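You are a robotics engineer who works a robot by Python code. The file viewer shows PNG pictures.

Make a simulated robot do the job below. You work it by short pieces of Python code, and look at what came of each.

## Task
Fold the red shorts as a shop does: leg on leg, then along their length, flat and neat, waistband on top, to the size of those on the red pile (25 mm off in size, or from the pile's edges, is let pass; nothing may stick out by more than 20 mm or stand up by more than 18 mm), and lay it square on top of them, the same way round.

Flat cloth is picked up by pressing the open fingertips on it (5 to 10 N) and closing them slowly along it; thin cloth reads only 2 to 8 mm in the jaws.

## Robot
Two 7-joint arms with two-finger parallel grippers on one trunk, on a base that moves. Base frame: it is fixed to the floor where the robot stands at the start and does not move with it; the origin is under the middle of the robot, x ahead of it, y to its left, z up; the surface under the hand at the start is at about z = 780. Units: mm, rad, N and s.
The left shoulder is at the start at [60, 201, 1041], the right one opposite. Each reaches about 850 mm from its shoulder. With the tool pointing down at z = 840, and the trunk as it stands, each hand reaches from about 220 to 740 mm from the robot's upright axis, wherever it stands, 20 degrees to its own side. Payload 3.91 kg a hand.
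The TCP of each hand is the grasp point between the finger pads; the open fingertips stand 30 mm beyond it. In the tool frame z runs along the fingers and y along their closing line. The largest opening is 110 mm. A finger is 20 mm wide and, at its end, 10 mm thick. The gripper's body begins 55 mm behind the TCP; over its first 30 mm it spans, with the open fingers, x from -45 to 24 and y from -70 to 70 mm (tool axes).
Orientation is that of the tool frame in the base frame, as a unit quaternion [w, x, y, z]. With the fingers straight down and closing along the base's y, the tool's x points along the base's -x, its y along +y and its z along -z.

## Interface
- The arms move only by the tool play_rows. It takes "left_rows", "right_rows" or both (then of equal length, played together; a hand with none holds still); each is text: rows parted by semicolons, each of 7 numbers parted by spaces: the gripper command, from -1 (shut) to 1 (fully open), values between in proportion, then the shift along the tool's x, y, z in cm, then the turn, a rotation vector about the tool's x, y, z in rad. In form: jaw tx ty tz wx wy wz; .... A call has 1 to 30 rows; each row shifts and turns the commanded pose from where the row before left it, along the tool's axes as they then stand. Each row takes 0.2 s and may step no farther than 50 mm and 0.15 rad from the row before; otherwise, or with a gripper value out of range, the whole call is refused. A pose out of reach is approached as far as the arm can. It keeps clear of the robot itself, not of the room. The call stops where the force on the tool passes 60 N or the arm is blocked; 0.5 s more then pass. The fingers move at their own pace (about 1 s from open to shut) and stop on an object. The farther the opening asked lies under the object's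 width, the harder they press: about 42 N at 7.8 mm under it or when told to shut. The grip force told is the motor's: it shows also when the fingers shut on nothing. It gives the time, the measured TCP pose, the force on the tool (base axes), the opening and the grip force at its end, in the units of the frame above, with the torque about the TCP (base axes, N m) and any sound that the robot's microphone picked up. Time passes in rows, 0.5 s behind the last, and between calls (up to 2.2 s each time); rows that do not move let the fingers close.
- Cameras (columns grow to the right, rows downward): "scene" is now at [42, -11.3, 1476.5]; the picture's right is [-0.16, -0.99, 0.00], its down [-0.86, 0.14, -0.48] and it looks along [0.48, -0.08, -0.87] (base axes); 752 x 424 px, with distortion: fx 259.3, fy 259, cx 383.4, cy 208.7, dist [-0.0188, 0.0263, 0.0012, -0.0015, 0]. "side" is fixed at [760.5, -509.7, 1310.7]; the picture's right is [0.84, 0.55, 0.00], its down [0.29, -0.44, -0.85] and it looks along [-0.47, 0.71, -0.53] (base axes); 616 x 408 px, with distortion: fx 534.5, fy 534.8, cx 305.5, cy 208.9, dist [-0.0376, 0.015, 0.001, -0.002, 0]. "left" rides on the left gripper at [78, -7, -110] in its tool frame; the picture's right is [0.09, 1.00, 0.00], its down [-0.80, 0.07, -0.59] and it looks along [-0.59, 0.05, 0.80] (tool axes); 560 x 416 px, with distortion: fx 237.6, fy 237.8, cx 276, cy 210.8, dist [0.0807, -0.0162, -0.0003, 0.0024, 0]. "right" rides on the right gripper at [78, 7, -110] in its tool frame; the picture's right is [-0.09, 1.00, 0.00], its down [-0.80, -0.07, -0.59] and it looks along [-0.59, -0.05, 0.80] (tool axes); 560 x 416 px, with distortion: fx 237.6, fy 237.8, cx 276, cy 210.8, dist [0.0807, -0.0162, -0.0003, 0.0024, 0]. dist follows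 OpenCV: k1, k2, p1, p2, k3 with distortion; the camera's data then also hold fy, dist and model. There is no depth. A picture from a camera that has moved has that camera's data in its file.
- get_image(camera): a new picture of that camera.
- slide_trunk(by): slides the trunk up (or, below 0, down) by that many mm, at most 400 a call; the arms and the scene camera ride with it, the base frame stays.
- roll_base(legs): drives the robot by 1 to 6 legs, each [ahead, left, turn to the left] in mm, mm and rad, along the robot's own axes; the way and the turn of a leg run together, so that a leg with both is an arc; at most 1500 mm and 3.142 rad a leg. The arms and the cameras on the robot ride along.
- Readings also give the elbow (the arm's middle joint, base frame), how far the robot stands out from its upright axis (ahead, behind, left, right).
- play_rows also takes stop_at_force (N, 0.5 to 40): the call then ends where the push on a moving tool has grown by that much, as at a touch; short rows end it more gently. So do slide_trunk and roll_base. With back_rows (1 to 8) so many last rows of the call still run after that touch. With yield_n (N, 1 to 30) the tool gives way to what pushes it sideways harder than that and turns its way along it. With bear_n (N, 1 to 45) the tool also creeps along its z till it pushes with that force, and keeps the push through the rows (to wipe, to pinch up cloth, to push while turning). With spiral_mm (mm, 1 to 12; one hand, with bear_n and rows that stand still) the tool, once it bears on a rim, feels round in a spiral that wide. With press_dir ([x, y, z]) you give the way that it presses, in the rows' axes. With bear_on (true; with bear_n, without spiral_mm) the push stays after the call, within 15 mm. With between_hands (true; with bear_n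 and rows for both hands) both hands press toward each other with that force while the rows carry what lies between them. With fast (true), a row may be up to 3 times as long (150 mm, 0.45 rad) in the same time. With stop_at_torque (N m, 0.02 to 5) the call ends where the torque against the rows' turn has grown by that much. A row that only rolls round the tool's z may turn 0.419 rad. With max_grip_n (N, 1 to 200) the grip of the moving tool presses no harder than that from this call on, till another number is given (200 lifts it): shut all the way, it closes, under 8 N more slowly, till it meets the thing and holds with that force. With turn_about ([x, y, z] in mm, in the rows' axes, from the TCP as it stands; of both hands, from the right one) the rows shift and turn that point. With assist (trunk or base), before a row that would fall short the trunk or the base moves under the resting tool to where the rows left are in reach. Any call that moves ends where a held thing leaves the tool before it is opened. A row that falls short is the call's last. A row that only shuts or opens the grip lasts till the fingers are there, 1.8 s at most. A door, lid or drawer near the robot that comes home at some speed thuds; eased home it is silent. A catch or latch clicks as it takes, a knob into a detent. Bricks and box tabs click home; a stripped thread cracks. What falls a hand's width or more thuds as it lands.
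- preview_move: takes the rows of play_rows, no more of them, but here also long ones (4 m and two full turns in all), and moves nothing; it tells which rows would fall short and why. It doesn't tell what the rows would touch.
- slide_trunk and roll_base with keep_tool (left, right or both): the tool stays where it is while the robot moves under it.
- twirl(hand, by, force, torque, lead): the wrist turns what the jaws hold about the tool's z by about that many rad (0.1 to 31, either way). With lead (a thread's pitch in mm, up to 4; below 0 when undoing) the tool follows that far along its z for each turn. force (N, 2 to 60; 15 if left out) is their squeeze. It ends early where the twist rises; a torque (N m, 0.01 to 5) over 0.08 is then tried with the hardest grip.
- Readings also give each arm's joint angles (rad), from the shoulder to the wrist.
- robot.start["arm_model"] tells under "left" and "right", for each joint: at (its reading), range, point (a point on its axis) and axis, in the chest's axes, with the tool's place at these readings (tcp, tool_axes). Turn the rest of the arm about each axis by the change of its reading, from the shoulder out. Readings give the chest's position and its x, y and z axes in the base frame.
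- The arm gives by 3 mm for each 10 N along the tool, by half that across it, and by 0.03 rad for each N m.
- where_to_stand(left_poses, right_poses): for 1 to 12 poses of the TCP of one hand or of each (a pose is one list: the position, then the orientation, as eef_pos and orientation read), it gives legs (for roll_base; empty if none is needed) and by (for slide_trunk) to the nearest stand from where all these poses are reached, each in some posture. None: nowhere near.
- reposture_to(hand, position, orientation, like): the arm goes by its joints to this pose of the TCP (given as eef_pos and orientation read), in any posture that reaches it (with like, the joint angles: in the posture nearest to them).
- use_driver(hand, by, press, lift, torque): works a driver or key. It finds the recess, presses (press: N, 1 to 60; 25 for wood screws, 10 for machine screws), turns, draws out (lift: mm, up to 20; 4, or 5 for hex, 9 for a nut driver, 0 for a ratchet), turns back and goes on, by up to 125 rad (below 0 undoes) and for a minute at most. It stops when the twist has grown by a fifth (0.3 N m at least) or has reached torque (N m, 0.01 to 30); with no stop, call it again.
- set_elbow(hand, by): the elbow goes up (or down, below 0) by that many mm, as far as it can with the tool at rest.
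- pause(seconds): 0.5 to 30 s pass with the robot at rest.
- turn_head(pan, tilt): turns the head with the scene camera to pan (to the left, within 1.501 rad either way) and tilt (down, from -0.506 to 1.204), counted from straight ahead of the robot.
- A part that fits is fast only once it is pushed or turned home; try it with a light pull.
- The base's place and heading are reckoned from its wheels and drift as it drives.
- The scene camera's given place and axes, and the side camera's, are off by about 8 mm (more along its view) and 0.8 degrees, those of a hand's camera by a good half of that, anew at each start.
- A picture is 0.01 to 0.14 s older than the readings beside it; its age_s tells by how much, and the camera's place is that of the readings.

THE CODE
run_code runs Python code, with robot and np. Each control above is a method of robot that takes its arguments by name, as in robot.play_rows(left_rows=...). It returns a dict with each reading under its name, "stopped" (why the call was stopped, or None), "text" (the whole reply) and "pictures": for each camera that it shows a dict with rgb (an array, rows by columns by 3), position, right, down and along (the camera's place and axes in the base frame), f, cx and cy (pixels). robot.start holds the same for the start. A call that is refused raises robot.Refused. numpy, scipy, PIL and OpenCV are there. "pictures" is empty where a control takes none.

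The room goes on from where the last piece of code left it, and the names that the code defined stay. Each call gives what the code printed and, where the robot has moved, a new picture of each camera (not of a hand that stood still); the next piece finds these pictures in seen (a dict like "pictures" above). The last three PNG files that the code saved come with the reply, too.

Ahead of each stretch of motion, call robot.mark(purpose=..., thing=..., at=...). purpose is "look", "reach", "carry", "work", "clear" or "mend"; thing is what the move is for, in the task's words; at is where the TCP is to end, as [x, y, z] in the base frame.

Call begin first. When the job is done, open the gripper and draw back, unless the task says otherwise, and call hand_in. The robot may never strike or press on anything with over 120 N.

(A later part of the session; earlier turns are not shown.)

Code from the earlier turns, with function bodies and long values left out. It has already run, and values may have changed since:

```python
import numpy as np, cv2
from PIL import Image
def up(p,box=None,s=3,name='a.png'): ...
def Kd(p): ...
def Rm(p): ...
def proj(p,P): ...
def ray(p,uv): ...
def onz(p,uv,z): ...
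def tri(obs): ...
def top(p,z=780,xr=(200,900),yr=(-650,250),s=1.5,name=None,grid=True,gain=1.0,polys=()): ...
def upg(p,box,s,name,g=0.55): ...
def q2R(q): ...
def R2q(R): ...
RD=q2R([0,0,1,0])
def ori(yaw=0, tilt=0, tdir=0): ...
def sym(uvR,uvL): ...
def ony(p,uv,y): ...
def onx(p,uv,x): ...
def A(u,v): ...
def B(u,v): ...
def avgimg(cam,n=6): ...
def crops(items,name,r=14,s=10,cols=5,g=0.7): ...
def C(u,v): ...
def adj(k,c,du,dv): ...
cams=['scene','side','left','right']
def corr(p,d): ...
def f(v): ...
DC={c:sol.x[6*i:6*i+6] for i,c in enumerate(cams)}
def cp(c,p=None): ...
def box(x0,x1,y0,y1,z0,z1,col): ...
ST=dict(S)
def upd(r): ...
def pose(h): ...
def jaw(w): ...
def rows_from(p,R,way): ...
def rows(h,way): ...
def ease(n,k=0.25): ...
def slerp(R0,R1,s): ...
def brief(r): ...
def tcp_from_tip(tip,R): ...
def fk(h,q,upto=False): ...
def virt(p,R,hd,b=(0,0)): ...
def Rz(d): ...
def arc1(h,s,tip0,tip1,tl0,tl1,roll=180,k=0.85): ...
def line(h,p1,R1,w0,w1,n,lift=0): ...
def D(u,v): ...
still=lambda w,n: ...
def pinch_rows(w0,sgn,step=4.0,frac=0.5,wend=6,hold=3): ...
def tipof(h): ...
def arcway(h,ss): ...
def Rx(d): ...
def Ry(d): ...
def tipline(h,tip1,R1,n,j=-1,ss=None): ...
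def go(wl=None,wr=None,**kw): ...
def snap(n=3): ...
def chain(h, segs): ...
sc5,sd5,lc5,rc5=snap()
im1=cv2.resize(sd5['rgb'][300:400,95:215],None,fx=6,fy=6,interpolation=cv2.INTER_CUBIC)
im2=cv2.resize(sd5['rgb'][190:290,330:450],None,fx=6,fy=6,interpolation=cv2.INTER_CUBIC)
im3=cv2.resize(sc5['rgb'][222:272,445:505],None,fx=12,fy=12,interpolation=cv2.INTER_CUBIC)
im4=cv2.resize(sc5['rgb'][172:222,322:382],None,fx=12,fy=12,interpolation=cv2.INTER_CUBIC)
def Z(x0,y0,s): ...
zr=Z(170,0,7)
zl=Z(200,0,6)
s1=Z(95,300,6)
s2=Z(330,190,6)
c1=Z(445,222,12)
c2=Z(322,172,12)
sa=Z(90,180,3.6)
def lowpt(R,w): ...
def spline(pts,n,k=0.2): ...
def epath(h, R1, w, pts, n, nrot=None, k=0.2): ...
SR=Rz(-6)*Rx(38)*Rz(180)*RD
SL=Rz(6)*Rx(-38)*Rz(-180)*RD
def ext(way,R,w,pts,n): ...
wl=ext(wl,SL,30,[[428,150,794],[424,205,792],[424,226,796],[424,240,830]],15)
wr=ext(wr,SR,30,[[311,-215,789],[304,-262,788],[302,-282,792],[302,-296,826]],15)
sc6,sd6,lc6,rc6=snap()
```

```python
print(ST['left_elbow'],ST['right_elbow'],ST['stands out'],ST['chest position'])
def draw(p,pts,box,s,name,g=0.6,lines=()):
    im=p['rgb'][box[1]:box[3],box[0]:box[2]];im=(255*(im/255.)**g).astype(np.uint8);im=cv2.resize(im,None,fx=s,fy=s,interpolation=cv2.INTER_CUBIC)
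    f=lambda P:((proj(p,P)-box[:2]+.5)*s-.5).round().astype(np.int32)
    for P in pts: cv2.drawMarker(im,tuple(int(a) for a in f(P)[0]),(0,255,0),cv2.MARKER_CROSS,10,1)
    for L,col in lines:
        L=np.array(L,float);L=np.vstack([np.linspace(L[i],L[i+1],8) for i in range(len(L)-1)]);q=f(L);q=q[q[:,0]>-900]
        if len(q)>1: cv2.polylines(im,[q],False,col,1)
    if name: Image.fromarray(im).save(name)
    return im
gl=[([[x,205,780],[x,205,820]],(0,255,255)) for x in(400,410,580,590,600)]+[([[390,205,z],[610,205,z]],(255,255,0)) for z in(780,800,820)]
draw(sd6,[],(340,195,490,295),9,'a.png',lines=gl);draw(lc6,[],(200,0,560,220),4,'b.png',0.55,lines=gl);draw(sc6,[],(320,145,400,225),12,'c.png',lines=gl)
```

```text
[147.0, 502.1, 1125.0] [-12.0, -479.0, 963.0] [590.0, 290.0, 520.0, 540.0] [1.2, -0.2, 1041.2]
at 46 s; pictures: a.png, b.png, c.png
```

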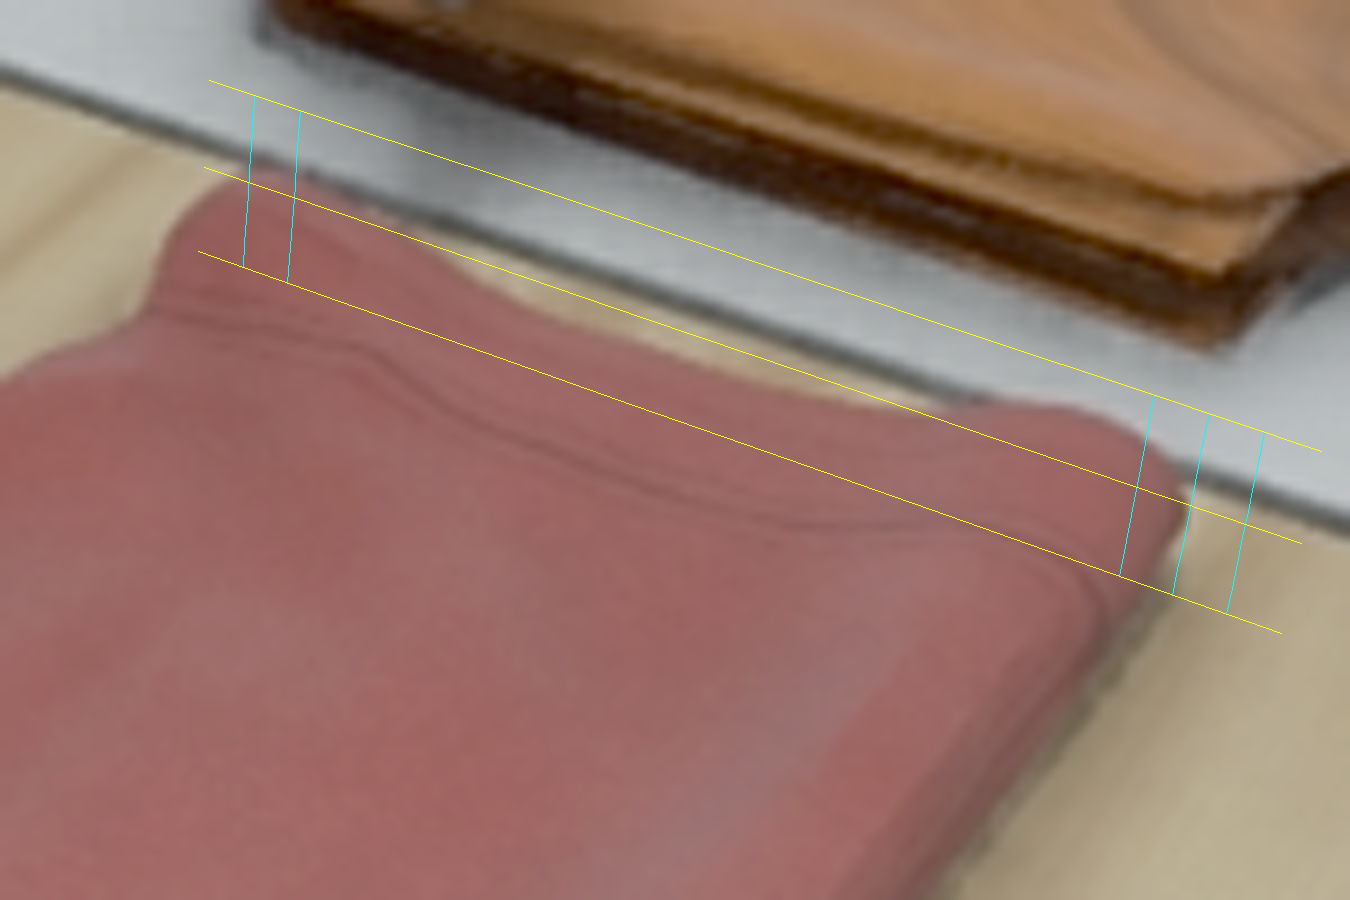

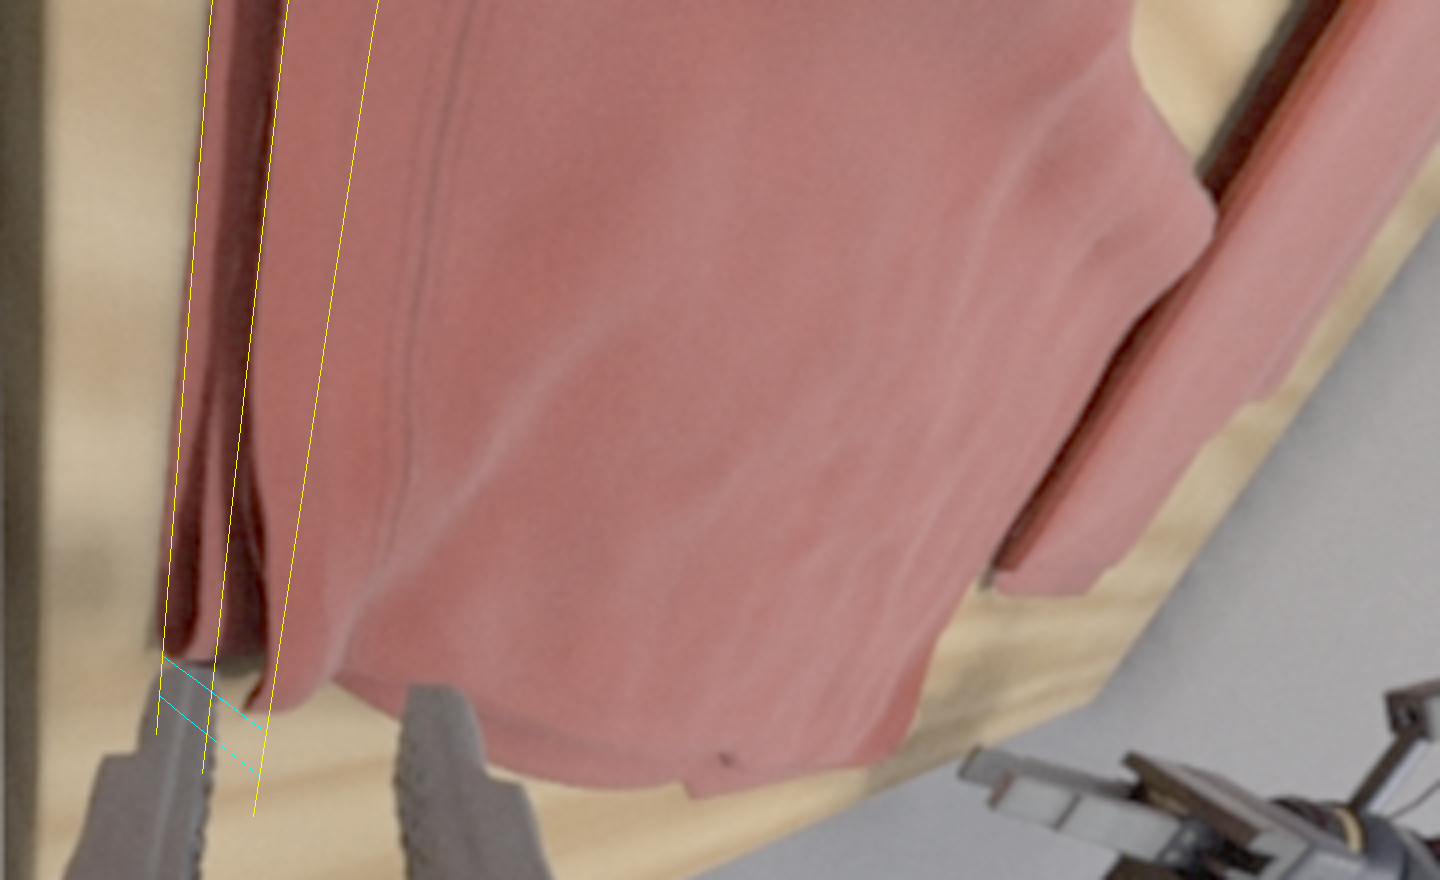

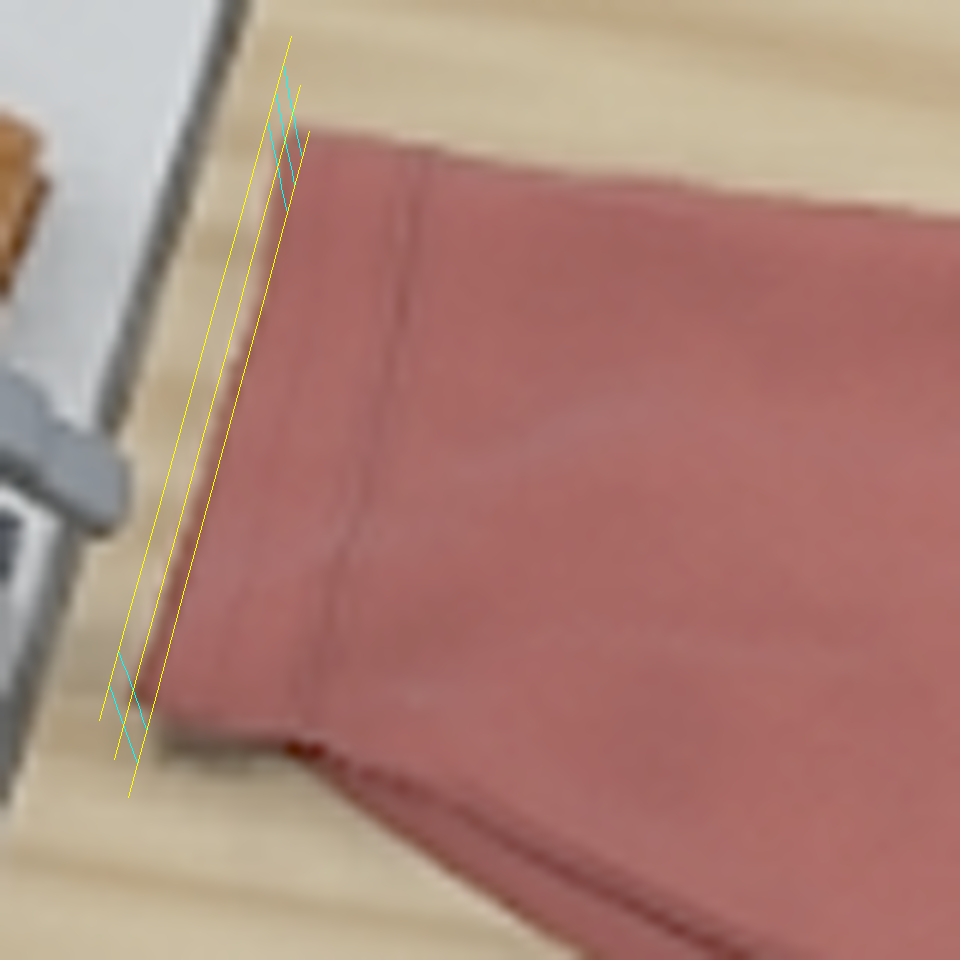

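```python
def oN(s,tau,lam=4): return Ry(-lam)*Rz(-180*s)*Rx(tau)*Rz(90)*RD
def oF(s,tau,lam=4): return Ry(lam)*Rz(180*s)*Rx(tau)*Rz(-90)*RD
print(oN(0,25).apply([0,0,1]),oF(0,25).apply([0,0,1]),oN(0,25).apply([1,0,0]),oF(0,25).apply([1,0,0]))
def V(tip,R,hd,dz):
    p,R2=virt(tcp_from_tip(tip,R),R,hd-np.degrees(ST['robot x, y, heading'][2]));return (p-[0,0,dz],R2,-1)
def f2(s):
    y=np.interp(s,[0,.25,.5,1],[182,90,-50,-314]);z=np.interp(s,[0,.25,.5,1],[785,940,1015,833]);return y,z
def test(hd,dz,tN,tF):
    L=[(tcp_from_tip([580,182,860],oF(0,tF)),oF(0,tF),-1)];Rr=[(tcp_from_tip([412,182,860],oN(0,tN)),oN(0,tN),-1)]
    for f_ in (0.5,1):
        h=16.6+(hd-16.6)*f_;L.append(V([580,182,860],oF(0,tF),h,dz*f_));Rr.append(V([412,182,860],oN(0,tN),h,dz*f_))
    for s in np.linspace(0,1,9):
        y,z=f2(s);k=1-0.4*np.sin(np.pi*s)
        L.append(V([563,y,z],oF(s,tF*k),hd,dz));Rr.append(V([433,y,z],oN(s,tN*k),hd,dz))
    try: print(hd,dz,tN,tF,robot.preview_move(left_rows=rows('left',L),right_rows=rows('right',Rr))['text'])
    except Exception as e: print(e)
for a in((-50,100,30,15),(-45,100,30,15),(-40,60,25,10),(-25,0,25,15)): test(*a)
```

```text
[ 0.06322084  0.42261826 -0.90410007] [-0.06322084  0.42261826 -0.90410007] [ 0.02948036 -0.90630779 -0.42158878] [0.02948036 0.90630779 0.42158878]
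-50 100 30 15 every row is in reach
-45 100 30 15 every row is in reach
-40 60 25 10 every row is in reach
-25 0 25 15 every row is in reach
at 46 s; pictures: scene, side
```

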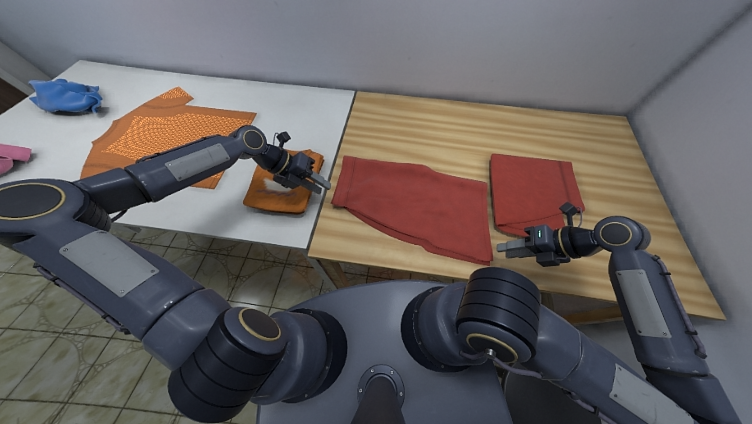

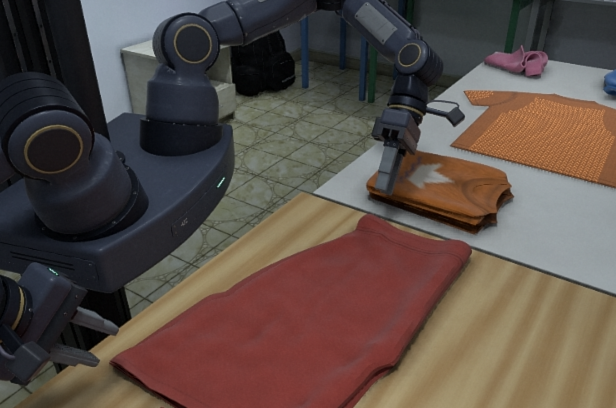

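```python
r=robot.preview_move(left_rows=rows('left',[(np.array([500,0,900]),RD,0)]),right_rows=rows('right',[(np.array([500,-60,900]),RD,0)]));print('collide test:',r['text'][:400])
def oC(phi,lean): return Rx(-lean)*ori(0,phi)
print(oC(20,45).apply([0,0,1]))
def testc(hd,dz,pN,pF,lean,yex=-545,zex=1085):
    L=[(tcp_from_tip([580,182,860],oF(0,15)),oF(0,15),-1)];Rr=[(tcp_from_tip([412,182,860],oN(0,25)),oN(0,25),-1)]
    L.append(V([580,100,880],oC(pF,0),-15,dz));Rr.append(V([380,0,880],oC(pN,0),-15,dz))
    for dx,y,z,l in [(0,-95,790,6),(0,-130,950,6),(30,-300,1100,20),(75,yex,zex+20,lean),(75,yex,zex,lean),(75,-430,960,lean),(75,-300,830,45)]:
        L.append(V([565+dx,y,z],oC(pF,l),hd,dz));Rr.append(V([352+dx,y,z],oC(pN,l),hd,dz))
    try: print(hd,dz,pN,pF,lean,robot.preview_move(left_rows=rows('left',L),right_rows=rows('right',Rr))['text'][:330])
    except Exception as e: print(e)
for a in((-50,100,0,15,45),(-50,100,0,10,45),(-45,100,0,15,45),(-45,100,0,10,50),(-55,100,0,10,40),(-50,100,0,15,45,-580),(-50,100,0,15,30),(-50,50,0,15,45)): testc(*a)
```

```text
collide test: left hand would fall short: row 1 (row 1: the arm would meet the other arm; short by 12.0 mm and 0.14 rad; another posture of the arm reaches the last pose; with assist the robot looks for a place from which the rows are in reach)
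right hand would fall short: row 1 (row 1: the arm would meet the other arm; short by 10.0 mm and 0.105 rad; another posture of the arm reaches the last pose; with assis
[ 0.34202014 -0.66446302 -0.66446302]
-50 100 0 15 45 every row is in reach
-50 100 0 10 45 every row is in reach
-45 100 0 15 45 every row is in reach
-45 100 0 10 50 every row is in reach
-55 100 0 10 40 every row is in reach
-50 100 0 15 45 every row is in reach
-50 100 0 15 30 left hand would fall short: row 6, 7 (row 6: joint 4 at its end (1 is at the shoulder); short by 14.0 mm and 0.0 rad; another posture of the arm reaches the last pose; with assist the robot looks for a place from which the rows are in reach)
-50 50 0 15 45 every row is in reach
at 46 s; pictures: scene, side
```

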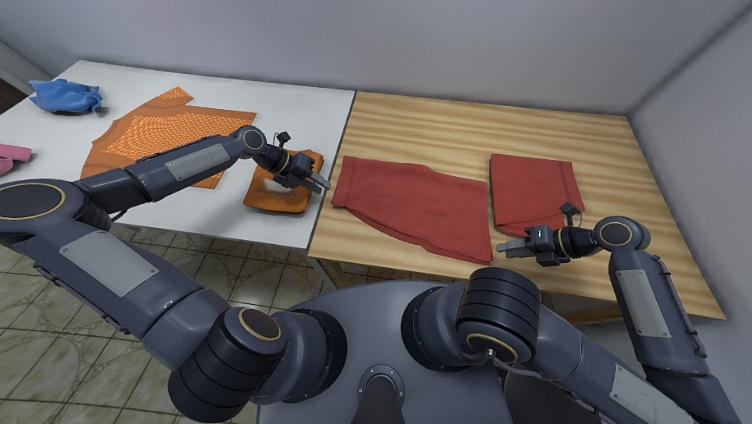

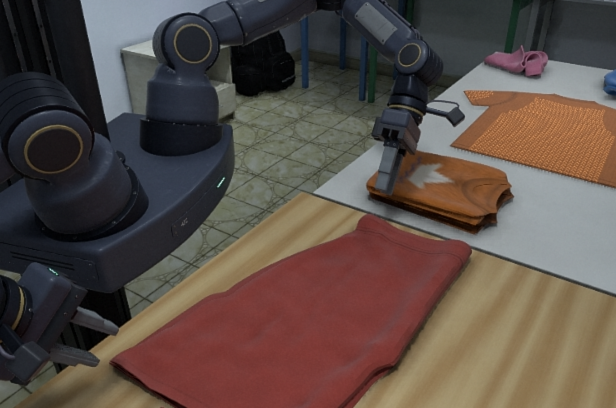

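```python
RN0=oN(0,25);RF0=oF(0,15)
robot.mark(purpose='reach',thing='waistband of the red shorts',at=tcp_from_tip([412,180,785],RN0).round().tolist())
r=upd(robot.slide_trunk(by=80));brief(r)
def reach(h,tip,R1,w,n,lift=0):
    w0=ST[h+'_gripper_width'];t0=tipof(h);R0=pose(h)[1];out=[]
    for s in ease(n):
        R=slerp(R0,R1,s);out.append((tcp_from_tip(t0+(np.array(tip,float)-t0)*s+[0,0,lift*np.sin(np.pi*s)],R),R,jaw(w)))
    return out
r=go(reach('left',[580,182,865],RF0,42,18),reach('right',[412,178,865],RN0,48,18))
if r is not None and r['stopped'] is None:
    r=upd(robot.roll_base(legs=[[0,0,float(np.radians(-48)-ST['robot x, y, heading'][2])]],keep_tool='both'));brief(r)
    print('tips',tipof('left').round(1),tipof('right').round(1),ST['left_elbow'],ST['right_elbow'])
```

```text
t 47.1 stopped None
left [424.8, 237.7, 948.8] [0.324, 0.945, 0.048, 0.016] F [0.4, 0.2, -0.3] w 30.5 g 0.1 q [0.712, 1.082, 1.012, 1.662, -0.677, 0.976, -2.852]
right [302.6, -295.3, 944.1] [-0.327, 0.944, -0.049, 0.018] F [-0.1, 0.0, 0.1] w 30.5 g 0.1 q [2.239, 1.532, 1.876, 2.183, -1.086, 1.552, -2.787]
  | robot x, y, heading: [-0.3, 0.0, 0.289]
t 51.2 stopped None
left [581.9, 174.5, 895.2] [-0.117, 0.704, 0.697, 0.069] F [0.3, -0.1, -0.5] w 42.4 g 0.2 q [-0.325, 1.391, 0.213, 0.789, -0.812, 1.342, -1.136]
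right [409.4, 165.4, 892.2] [-0.176, 0.695, -0.686, -0.127] F [-0.4, 0.0, -0.3] w 48.3 g 0.1 q [0.524, 1.763, 1.396, 1.897, -1.986, 1.393, 0.099]
  | left joints allow a turn about the tool's z of: [1.92, -4.538]
  | right joints allow a turn about the tool's z of: [2.967, -3.142]
  | robot x, y, heading: [-0.3, 0.0, 0.289]
tips [579.9 182.3 866.3] [411.3 178.  865. ]
t 60.5 stopped None
left [573.0, 202.2, 894.6] [-0.118, 0.686, 0.715, 0.067] F [0.4, -0.3, -0.4] w 42.4 g 0.1 q [0.787, 0.518, -0.14, 1.798, -0.665, 0.712, -1.114]
right [402.0, 184.6, 891.7] [-0.174, 0.71, -0.669, -0.135] F [0.0, -0.1, -0.1] w 48.3 g 0.1 q [-0.747, 2.026, 1.541, 1.019, -1.672, 1.253, -0.627]
  | robot x, y, heading: [-1.5, 0.5, -0.784]
tips [570.7 209.9 865.7] [403.2 197.4 864.6] [419.0, 165.0, 1357.0] [230.0, -170.0, 1052.0]
at 61 s; pictures: scene, right, left, side
```

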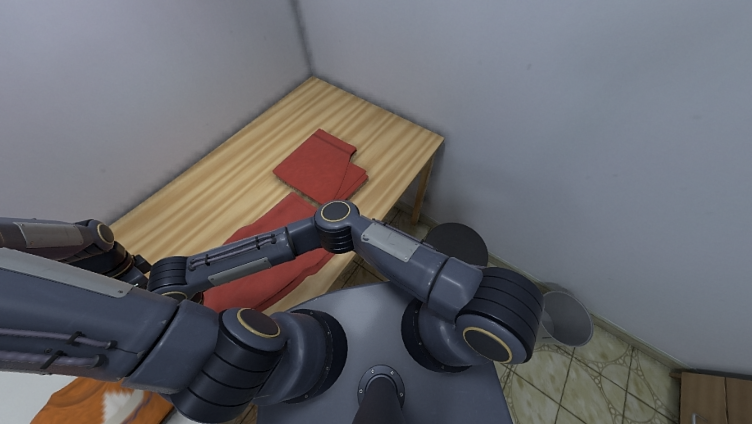

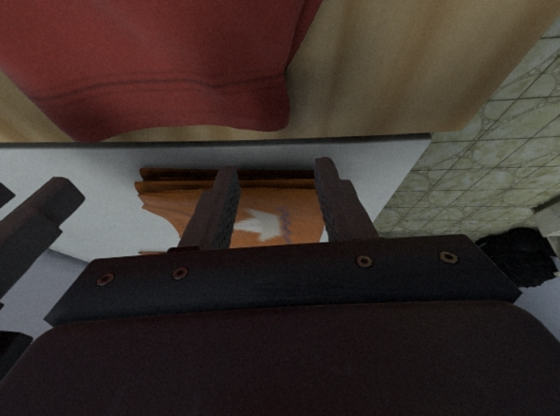

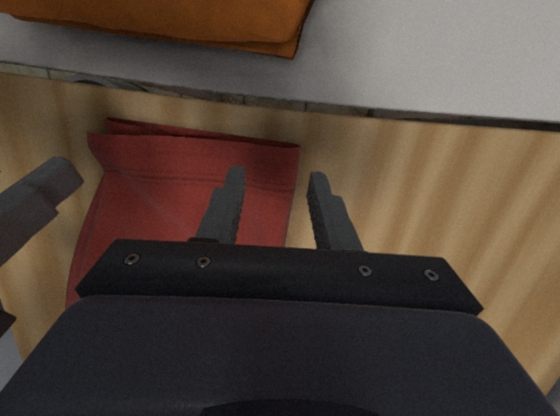

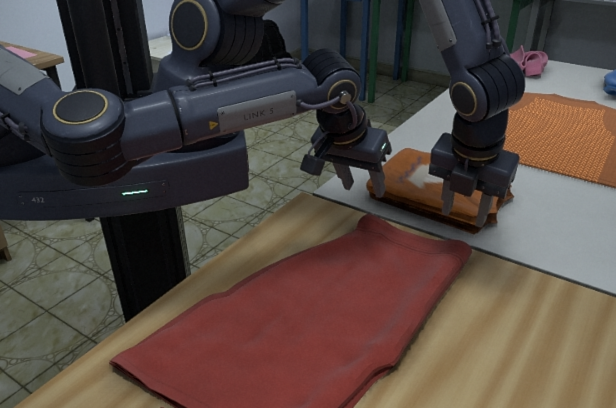

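```python
sc7,sd7,lc7,rc7=snap()
top(sc7,z=780,xr=(150,1050),yr=(-900,350),s=1.15,name='a.png')
top(lc7,z=780,xr=(330,800),yr=(50,400),s=2.4,name='b.png',gain=1.4);top(rc7,z=780,xr=(180,650),yr=(50,400),s=2.4,name='c.png',gain=1.6)
```

```text
at 61 s; pictures: a.png, b.png, c.png
```

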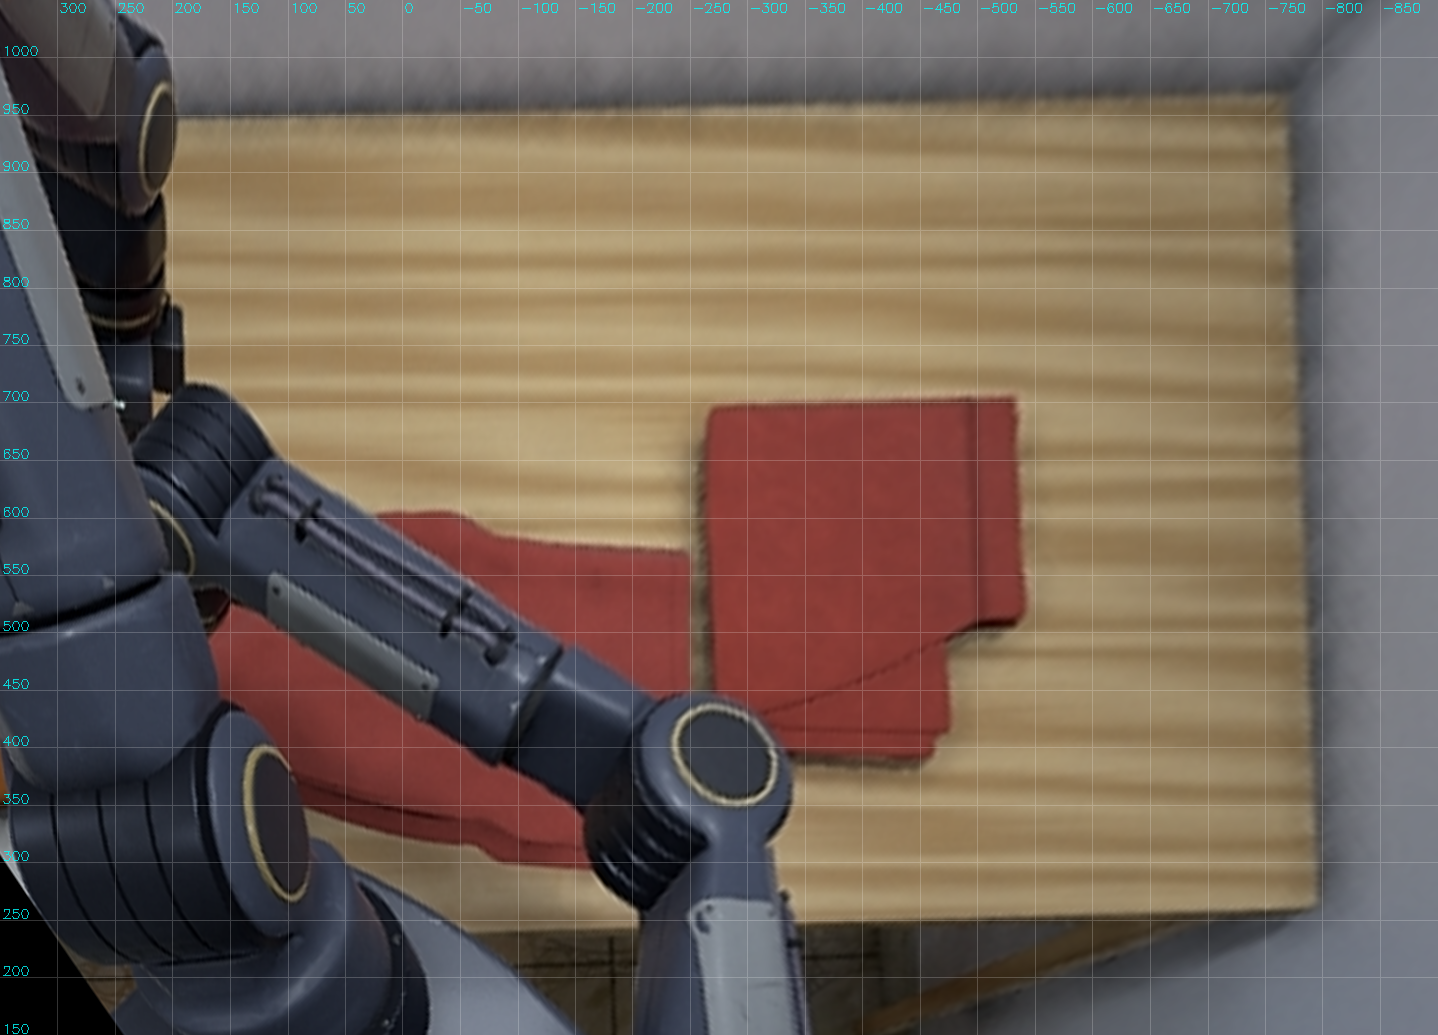

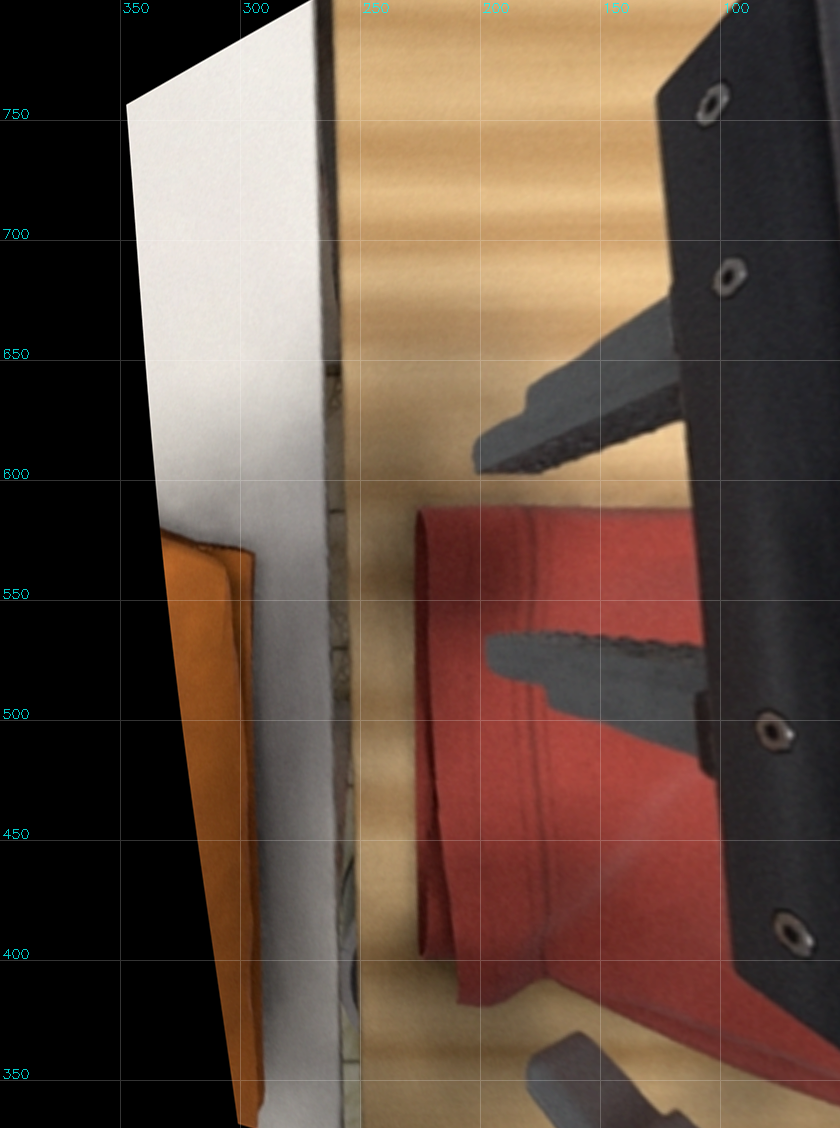

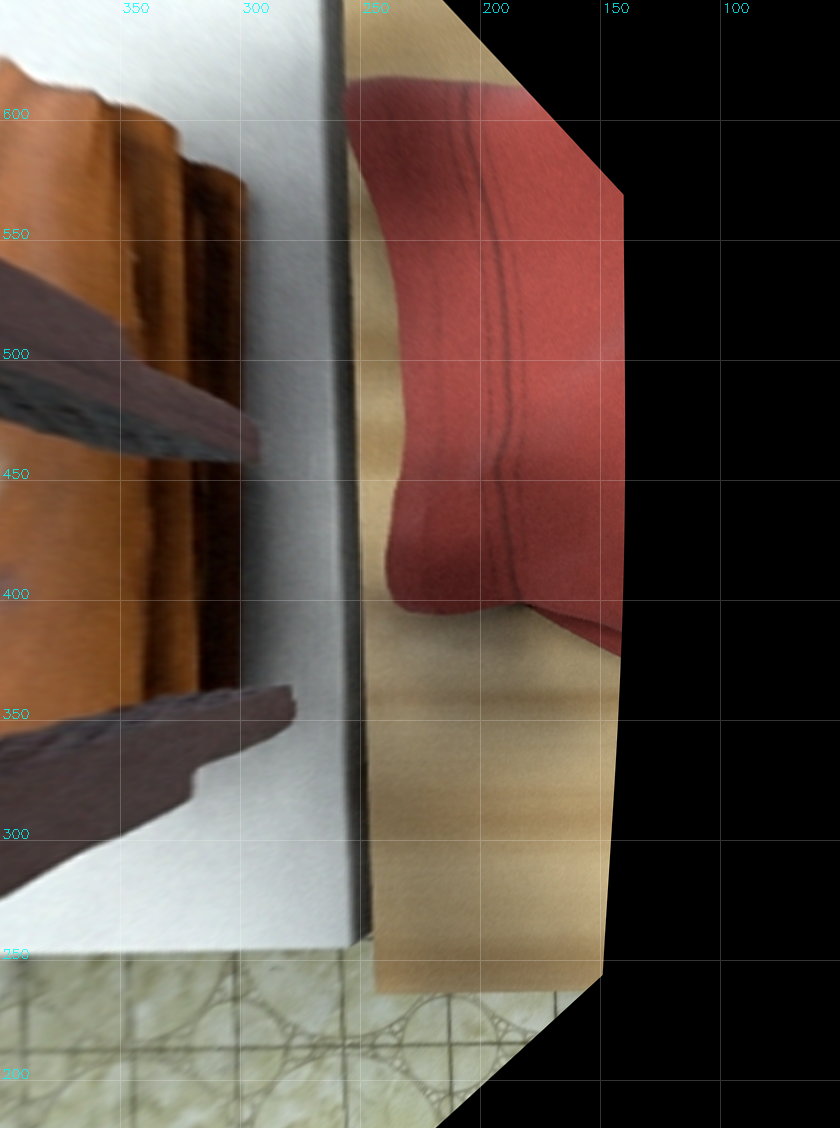

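```python
FRM=[1.65,np.array([3.,0.,0.])]
def toW(p): return Rz(-FRM[0]).apply(np.array(p,float)-FRM[1])
def toB(p): return (Rz(FRM[0]).apply(np.array(p,float))+FRM[1]).round().tolist()
def pose(h): return toW(ST[h+'_eef_pos']),Rz(-FRM[0])*q2R(ST[h+'_orientation'])
def camW(p):
    q=dict(p);q['position']=toW(p['position'])
    for k in('right','down','along'): q[k]=Rz(-FRM[0]).apply(p[k])
    return q
RAW=[]
def snap(n=3):
    Q={c:avgimg(c,n) for c in cams};RAW.append(Q);return [corr(Q[c],DC[c]) if c=='side' else camW(corr(Q[c],DC[c])) for c in cams]
sc7,sd7,lc7,rc7=snap()
gl=[([[x,205,780],[x,205,820]],(0,255,255)) for x in(400,410,580,590,600)]+[([[390,205,z],[610,205,z]],(255,255,0)) for z in(780,800,820)]+[([[239,-100,780],[239,237,780],[900,237,780]],(0,255,0))]
draw(lc7,[],(60,70,360,250),4.5,'a.png',lines=gl);draw(rc7,[],(20,20,460,180),3.2,'b.png',0.55,lines=gl)
print(tipof('left'),tipof('right'))
```

```text
[573.5053706  193.49611465 865.70452154] [405.75197843 185.82306668 864.60958865]
at 61 s; pictures: a.png, b.png
```

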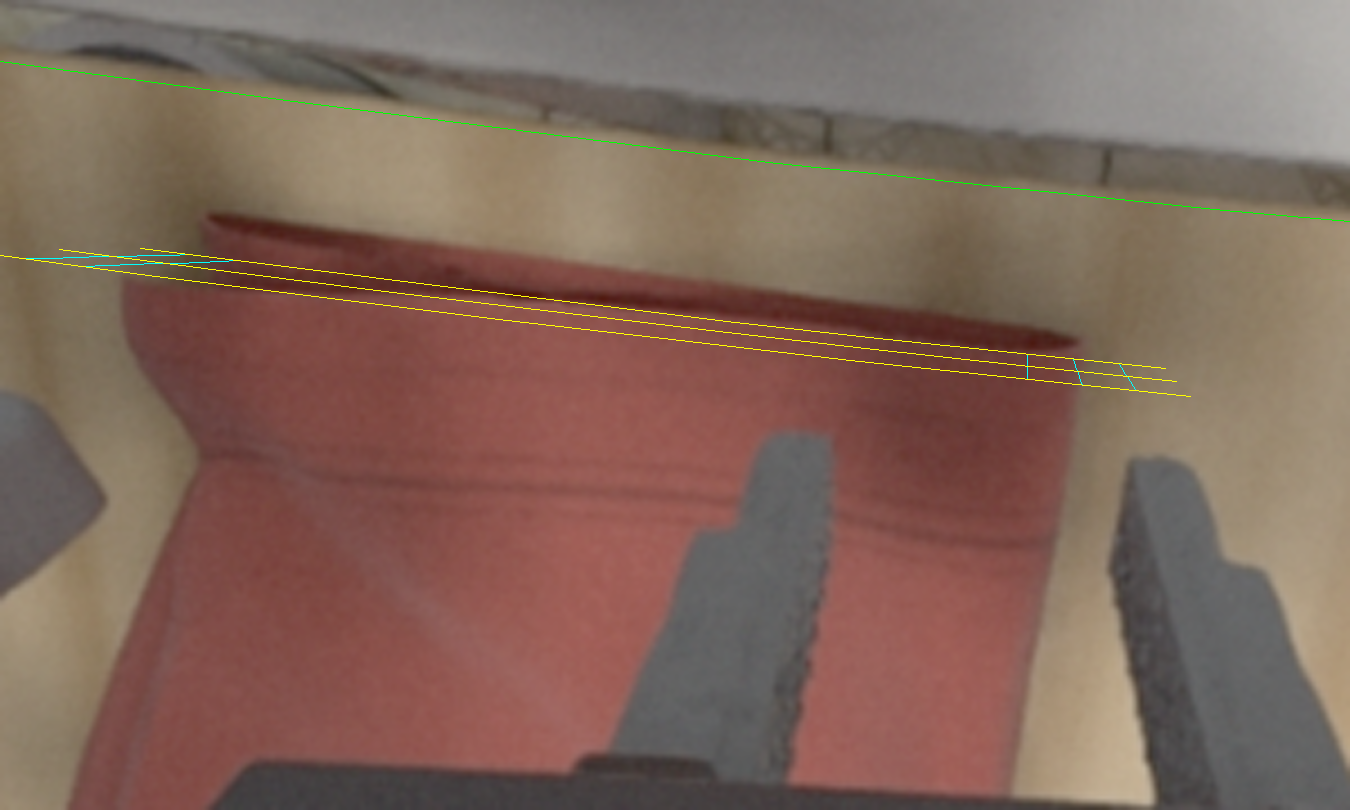

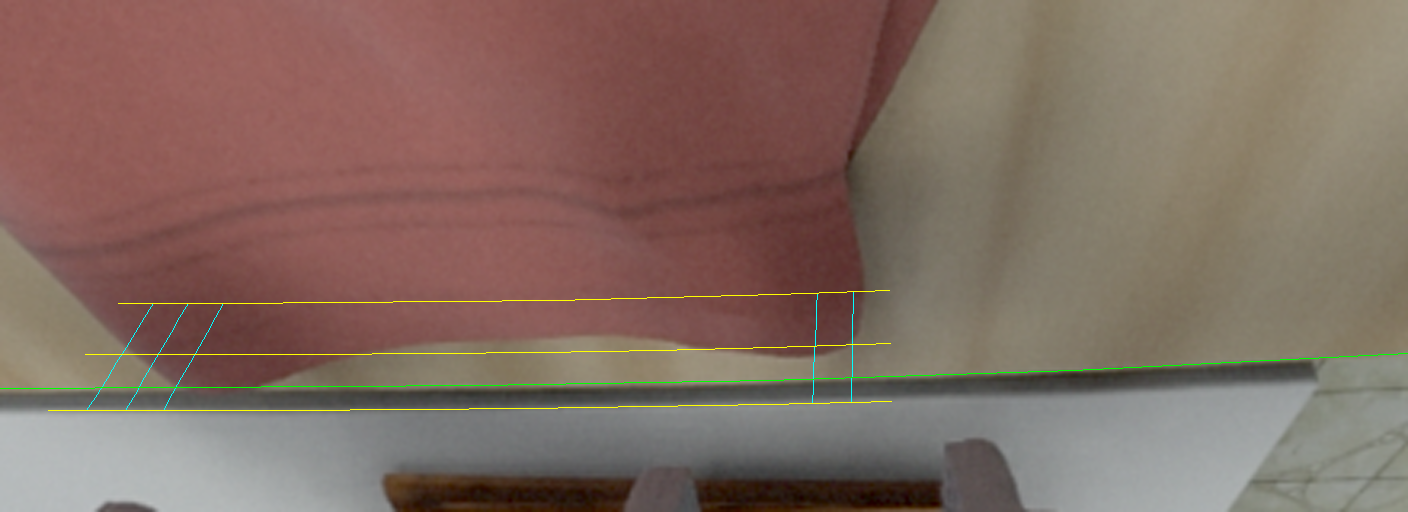

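```python
robot.mark(purpose='reach',thing='waistband of the red shorts',at=toB(tcp_from_tip([413,184,788],RN0)))
r=go(reach('left',[580,188,795],RF0,42,7),reach('right',[413,185,796],RN0,48,7))
def edges(h):
    p,R=pose(h);w=ST[h+'_gripper_width'];out=[]
    for sg in(1,-1):
        c=[p+R.apply([x,sg*(w/2+t),30]) for x in(-10,10) for t in(0,8)];out.append(min(c,key=lambda v:v[2]).round(1).tolist())
    return out
if r is not None and r['stopped'] is None:
    r=upd(robot.play_rows(left_rows=still(42,6),right_rows=still(48,6),bear_n=7));brief(r)
    print(edges('left'),edges('right'))
    sc8,sd8,lc8,rc8=snap(2)
    upg(lc8,(120,60,440,260),4,'a.png',0.55);upg(rc8,(120,60,440,260),4,'b.png',0.55);upg(sd8,(320,150,520,300),6,'c.png',0.6)
```

```text
t 63.1 stopped None
left [579.1, 195.6, 823.8] [-0.12, 0.693, 0.708, 0.066] F [0.4, -0.5, -0.4] w 42.4 g 0.0 q [0.785, 0.717, -0.175, 1.735, -0.714, 0.585, -1.04]
right [408.0, 184.2, 823.4] [-0.173, 0.706, -0.675, -0.13] F [0.0, 0.0, -0.3] w 48.3 g 0.0 q [-0.77, 2.021, 1.283, 0.93, -1.497, 1.037, -0.681]
  | left joints allow a turn about the tool's z of: [2.269, -5.411]
  | right joints allow a turn about the tool's z of: [3.665, -2.269]
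  | robot x, y, heading: [-1.5, 0.4, -0.784]
tips [579.4 186.8 794.9] [412.  185.  796.2]
t 64.6 stopped None
left [578.4, 197.4, 815.2] [-0.119, 0.693, 0.708, 0.065] F [1.4, -1.8, 6.4] w 42.4 g 0.1 q [0.794, 0.742, -0.178, 1.724, -0.716, 0.569, -1.04]
right [409.0, 188.2, 814.7] [-0.174, 0.706, -0.675, -0.128] F [-0.1, -0.5, 5.2] w 48.3 g 0.2 q [-0.787, 2.039, 1.278, 0.899, -1.494, 1.019, -0.695]
  | left joints allow a turn about the tool's z of: [2.269, -5.411]
  | right joints allow a turn about the tool's z of: [3.665, -2.269]
  | robot x, y, heading: [-1.5, 0.4, -0.784]
[[607.7, 178.9, 781.6], [557.4, 178.8, 785.3]] [[381.5, 179.8, 781.0], [437.6, 179.8, 785.1]]
at 65 s; pictures: scene, right, left, side, a.png, b.png, c.png
```

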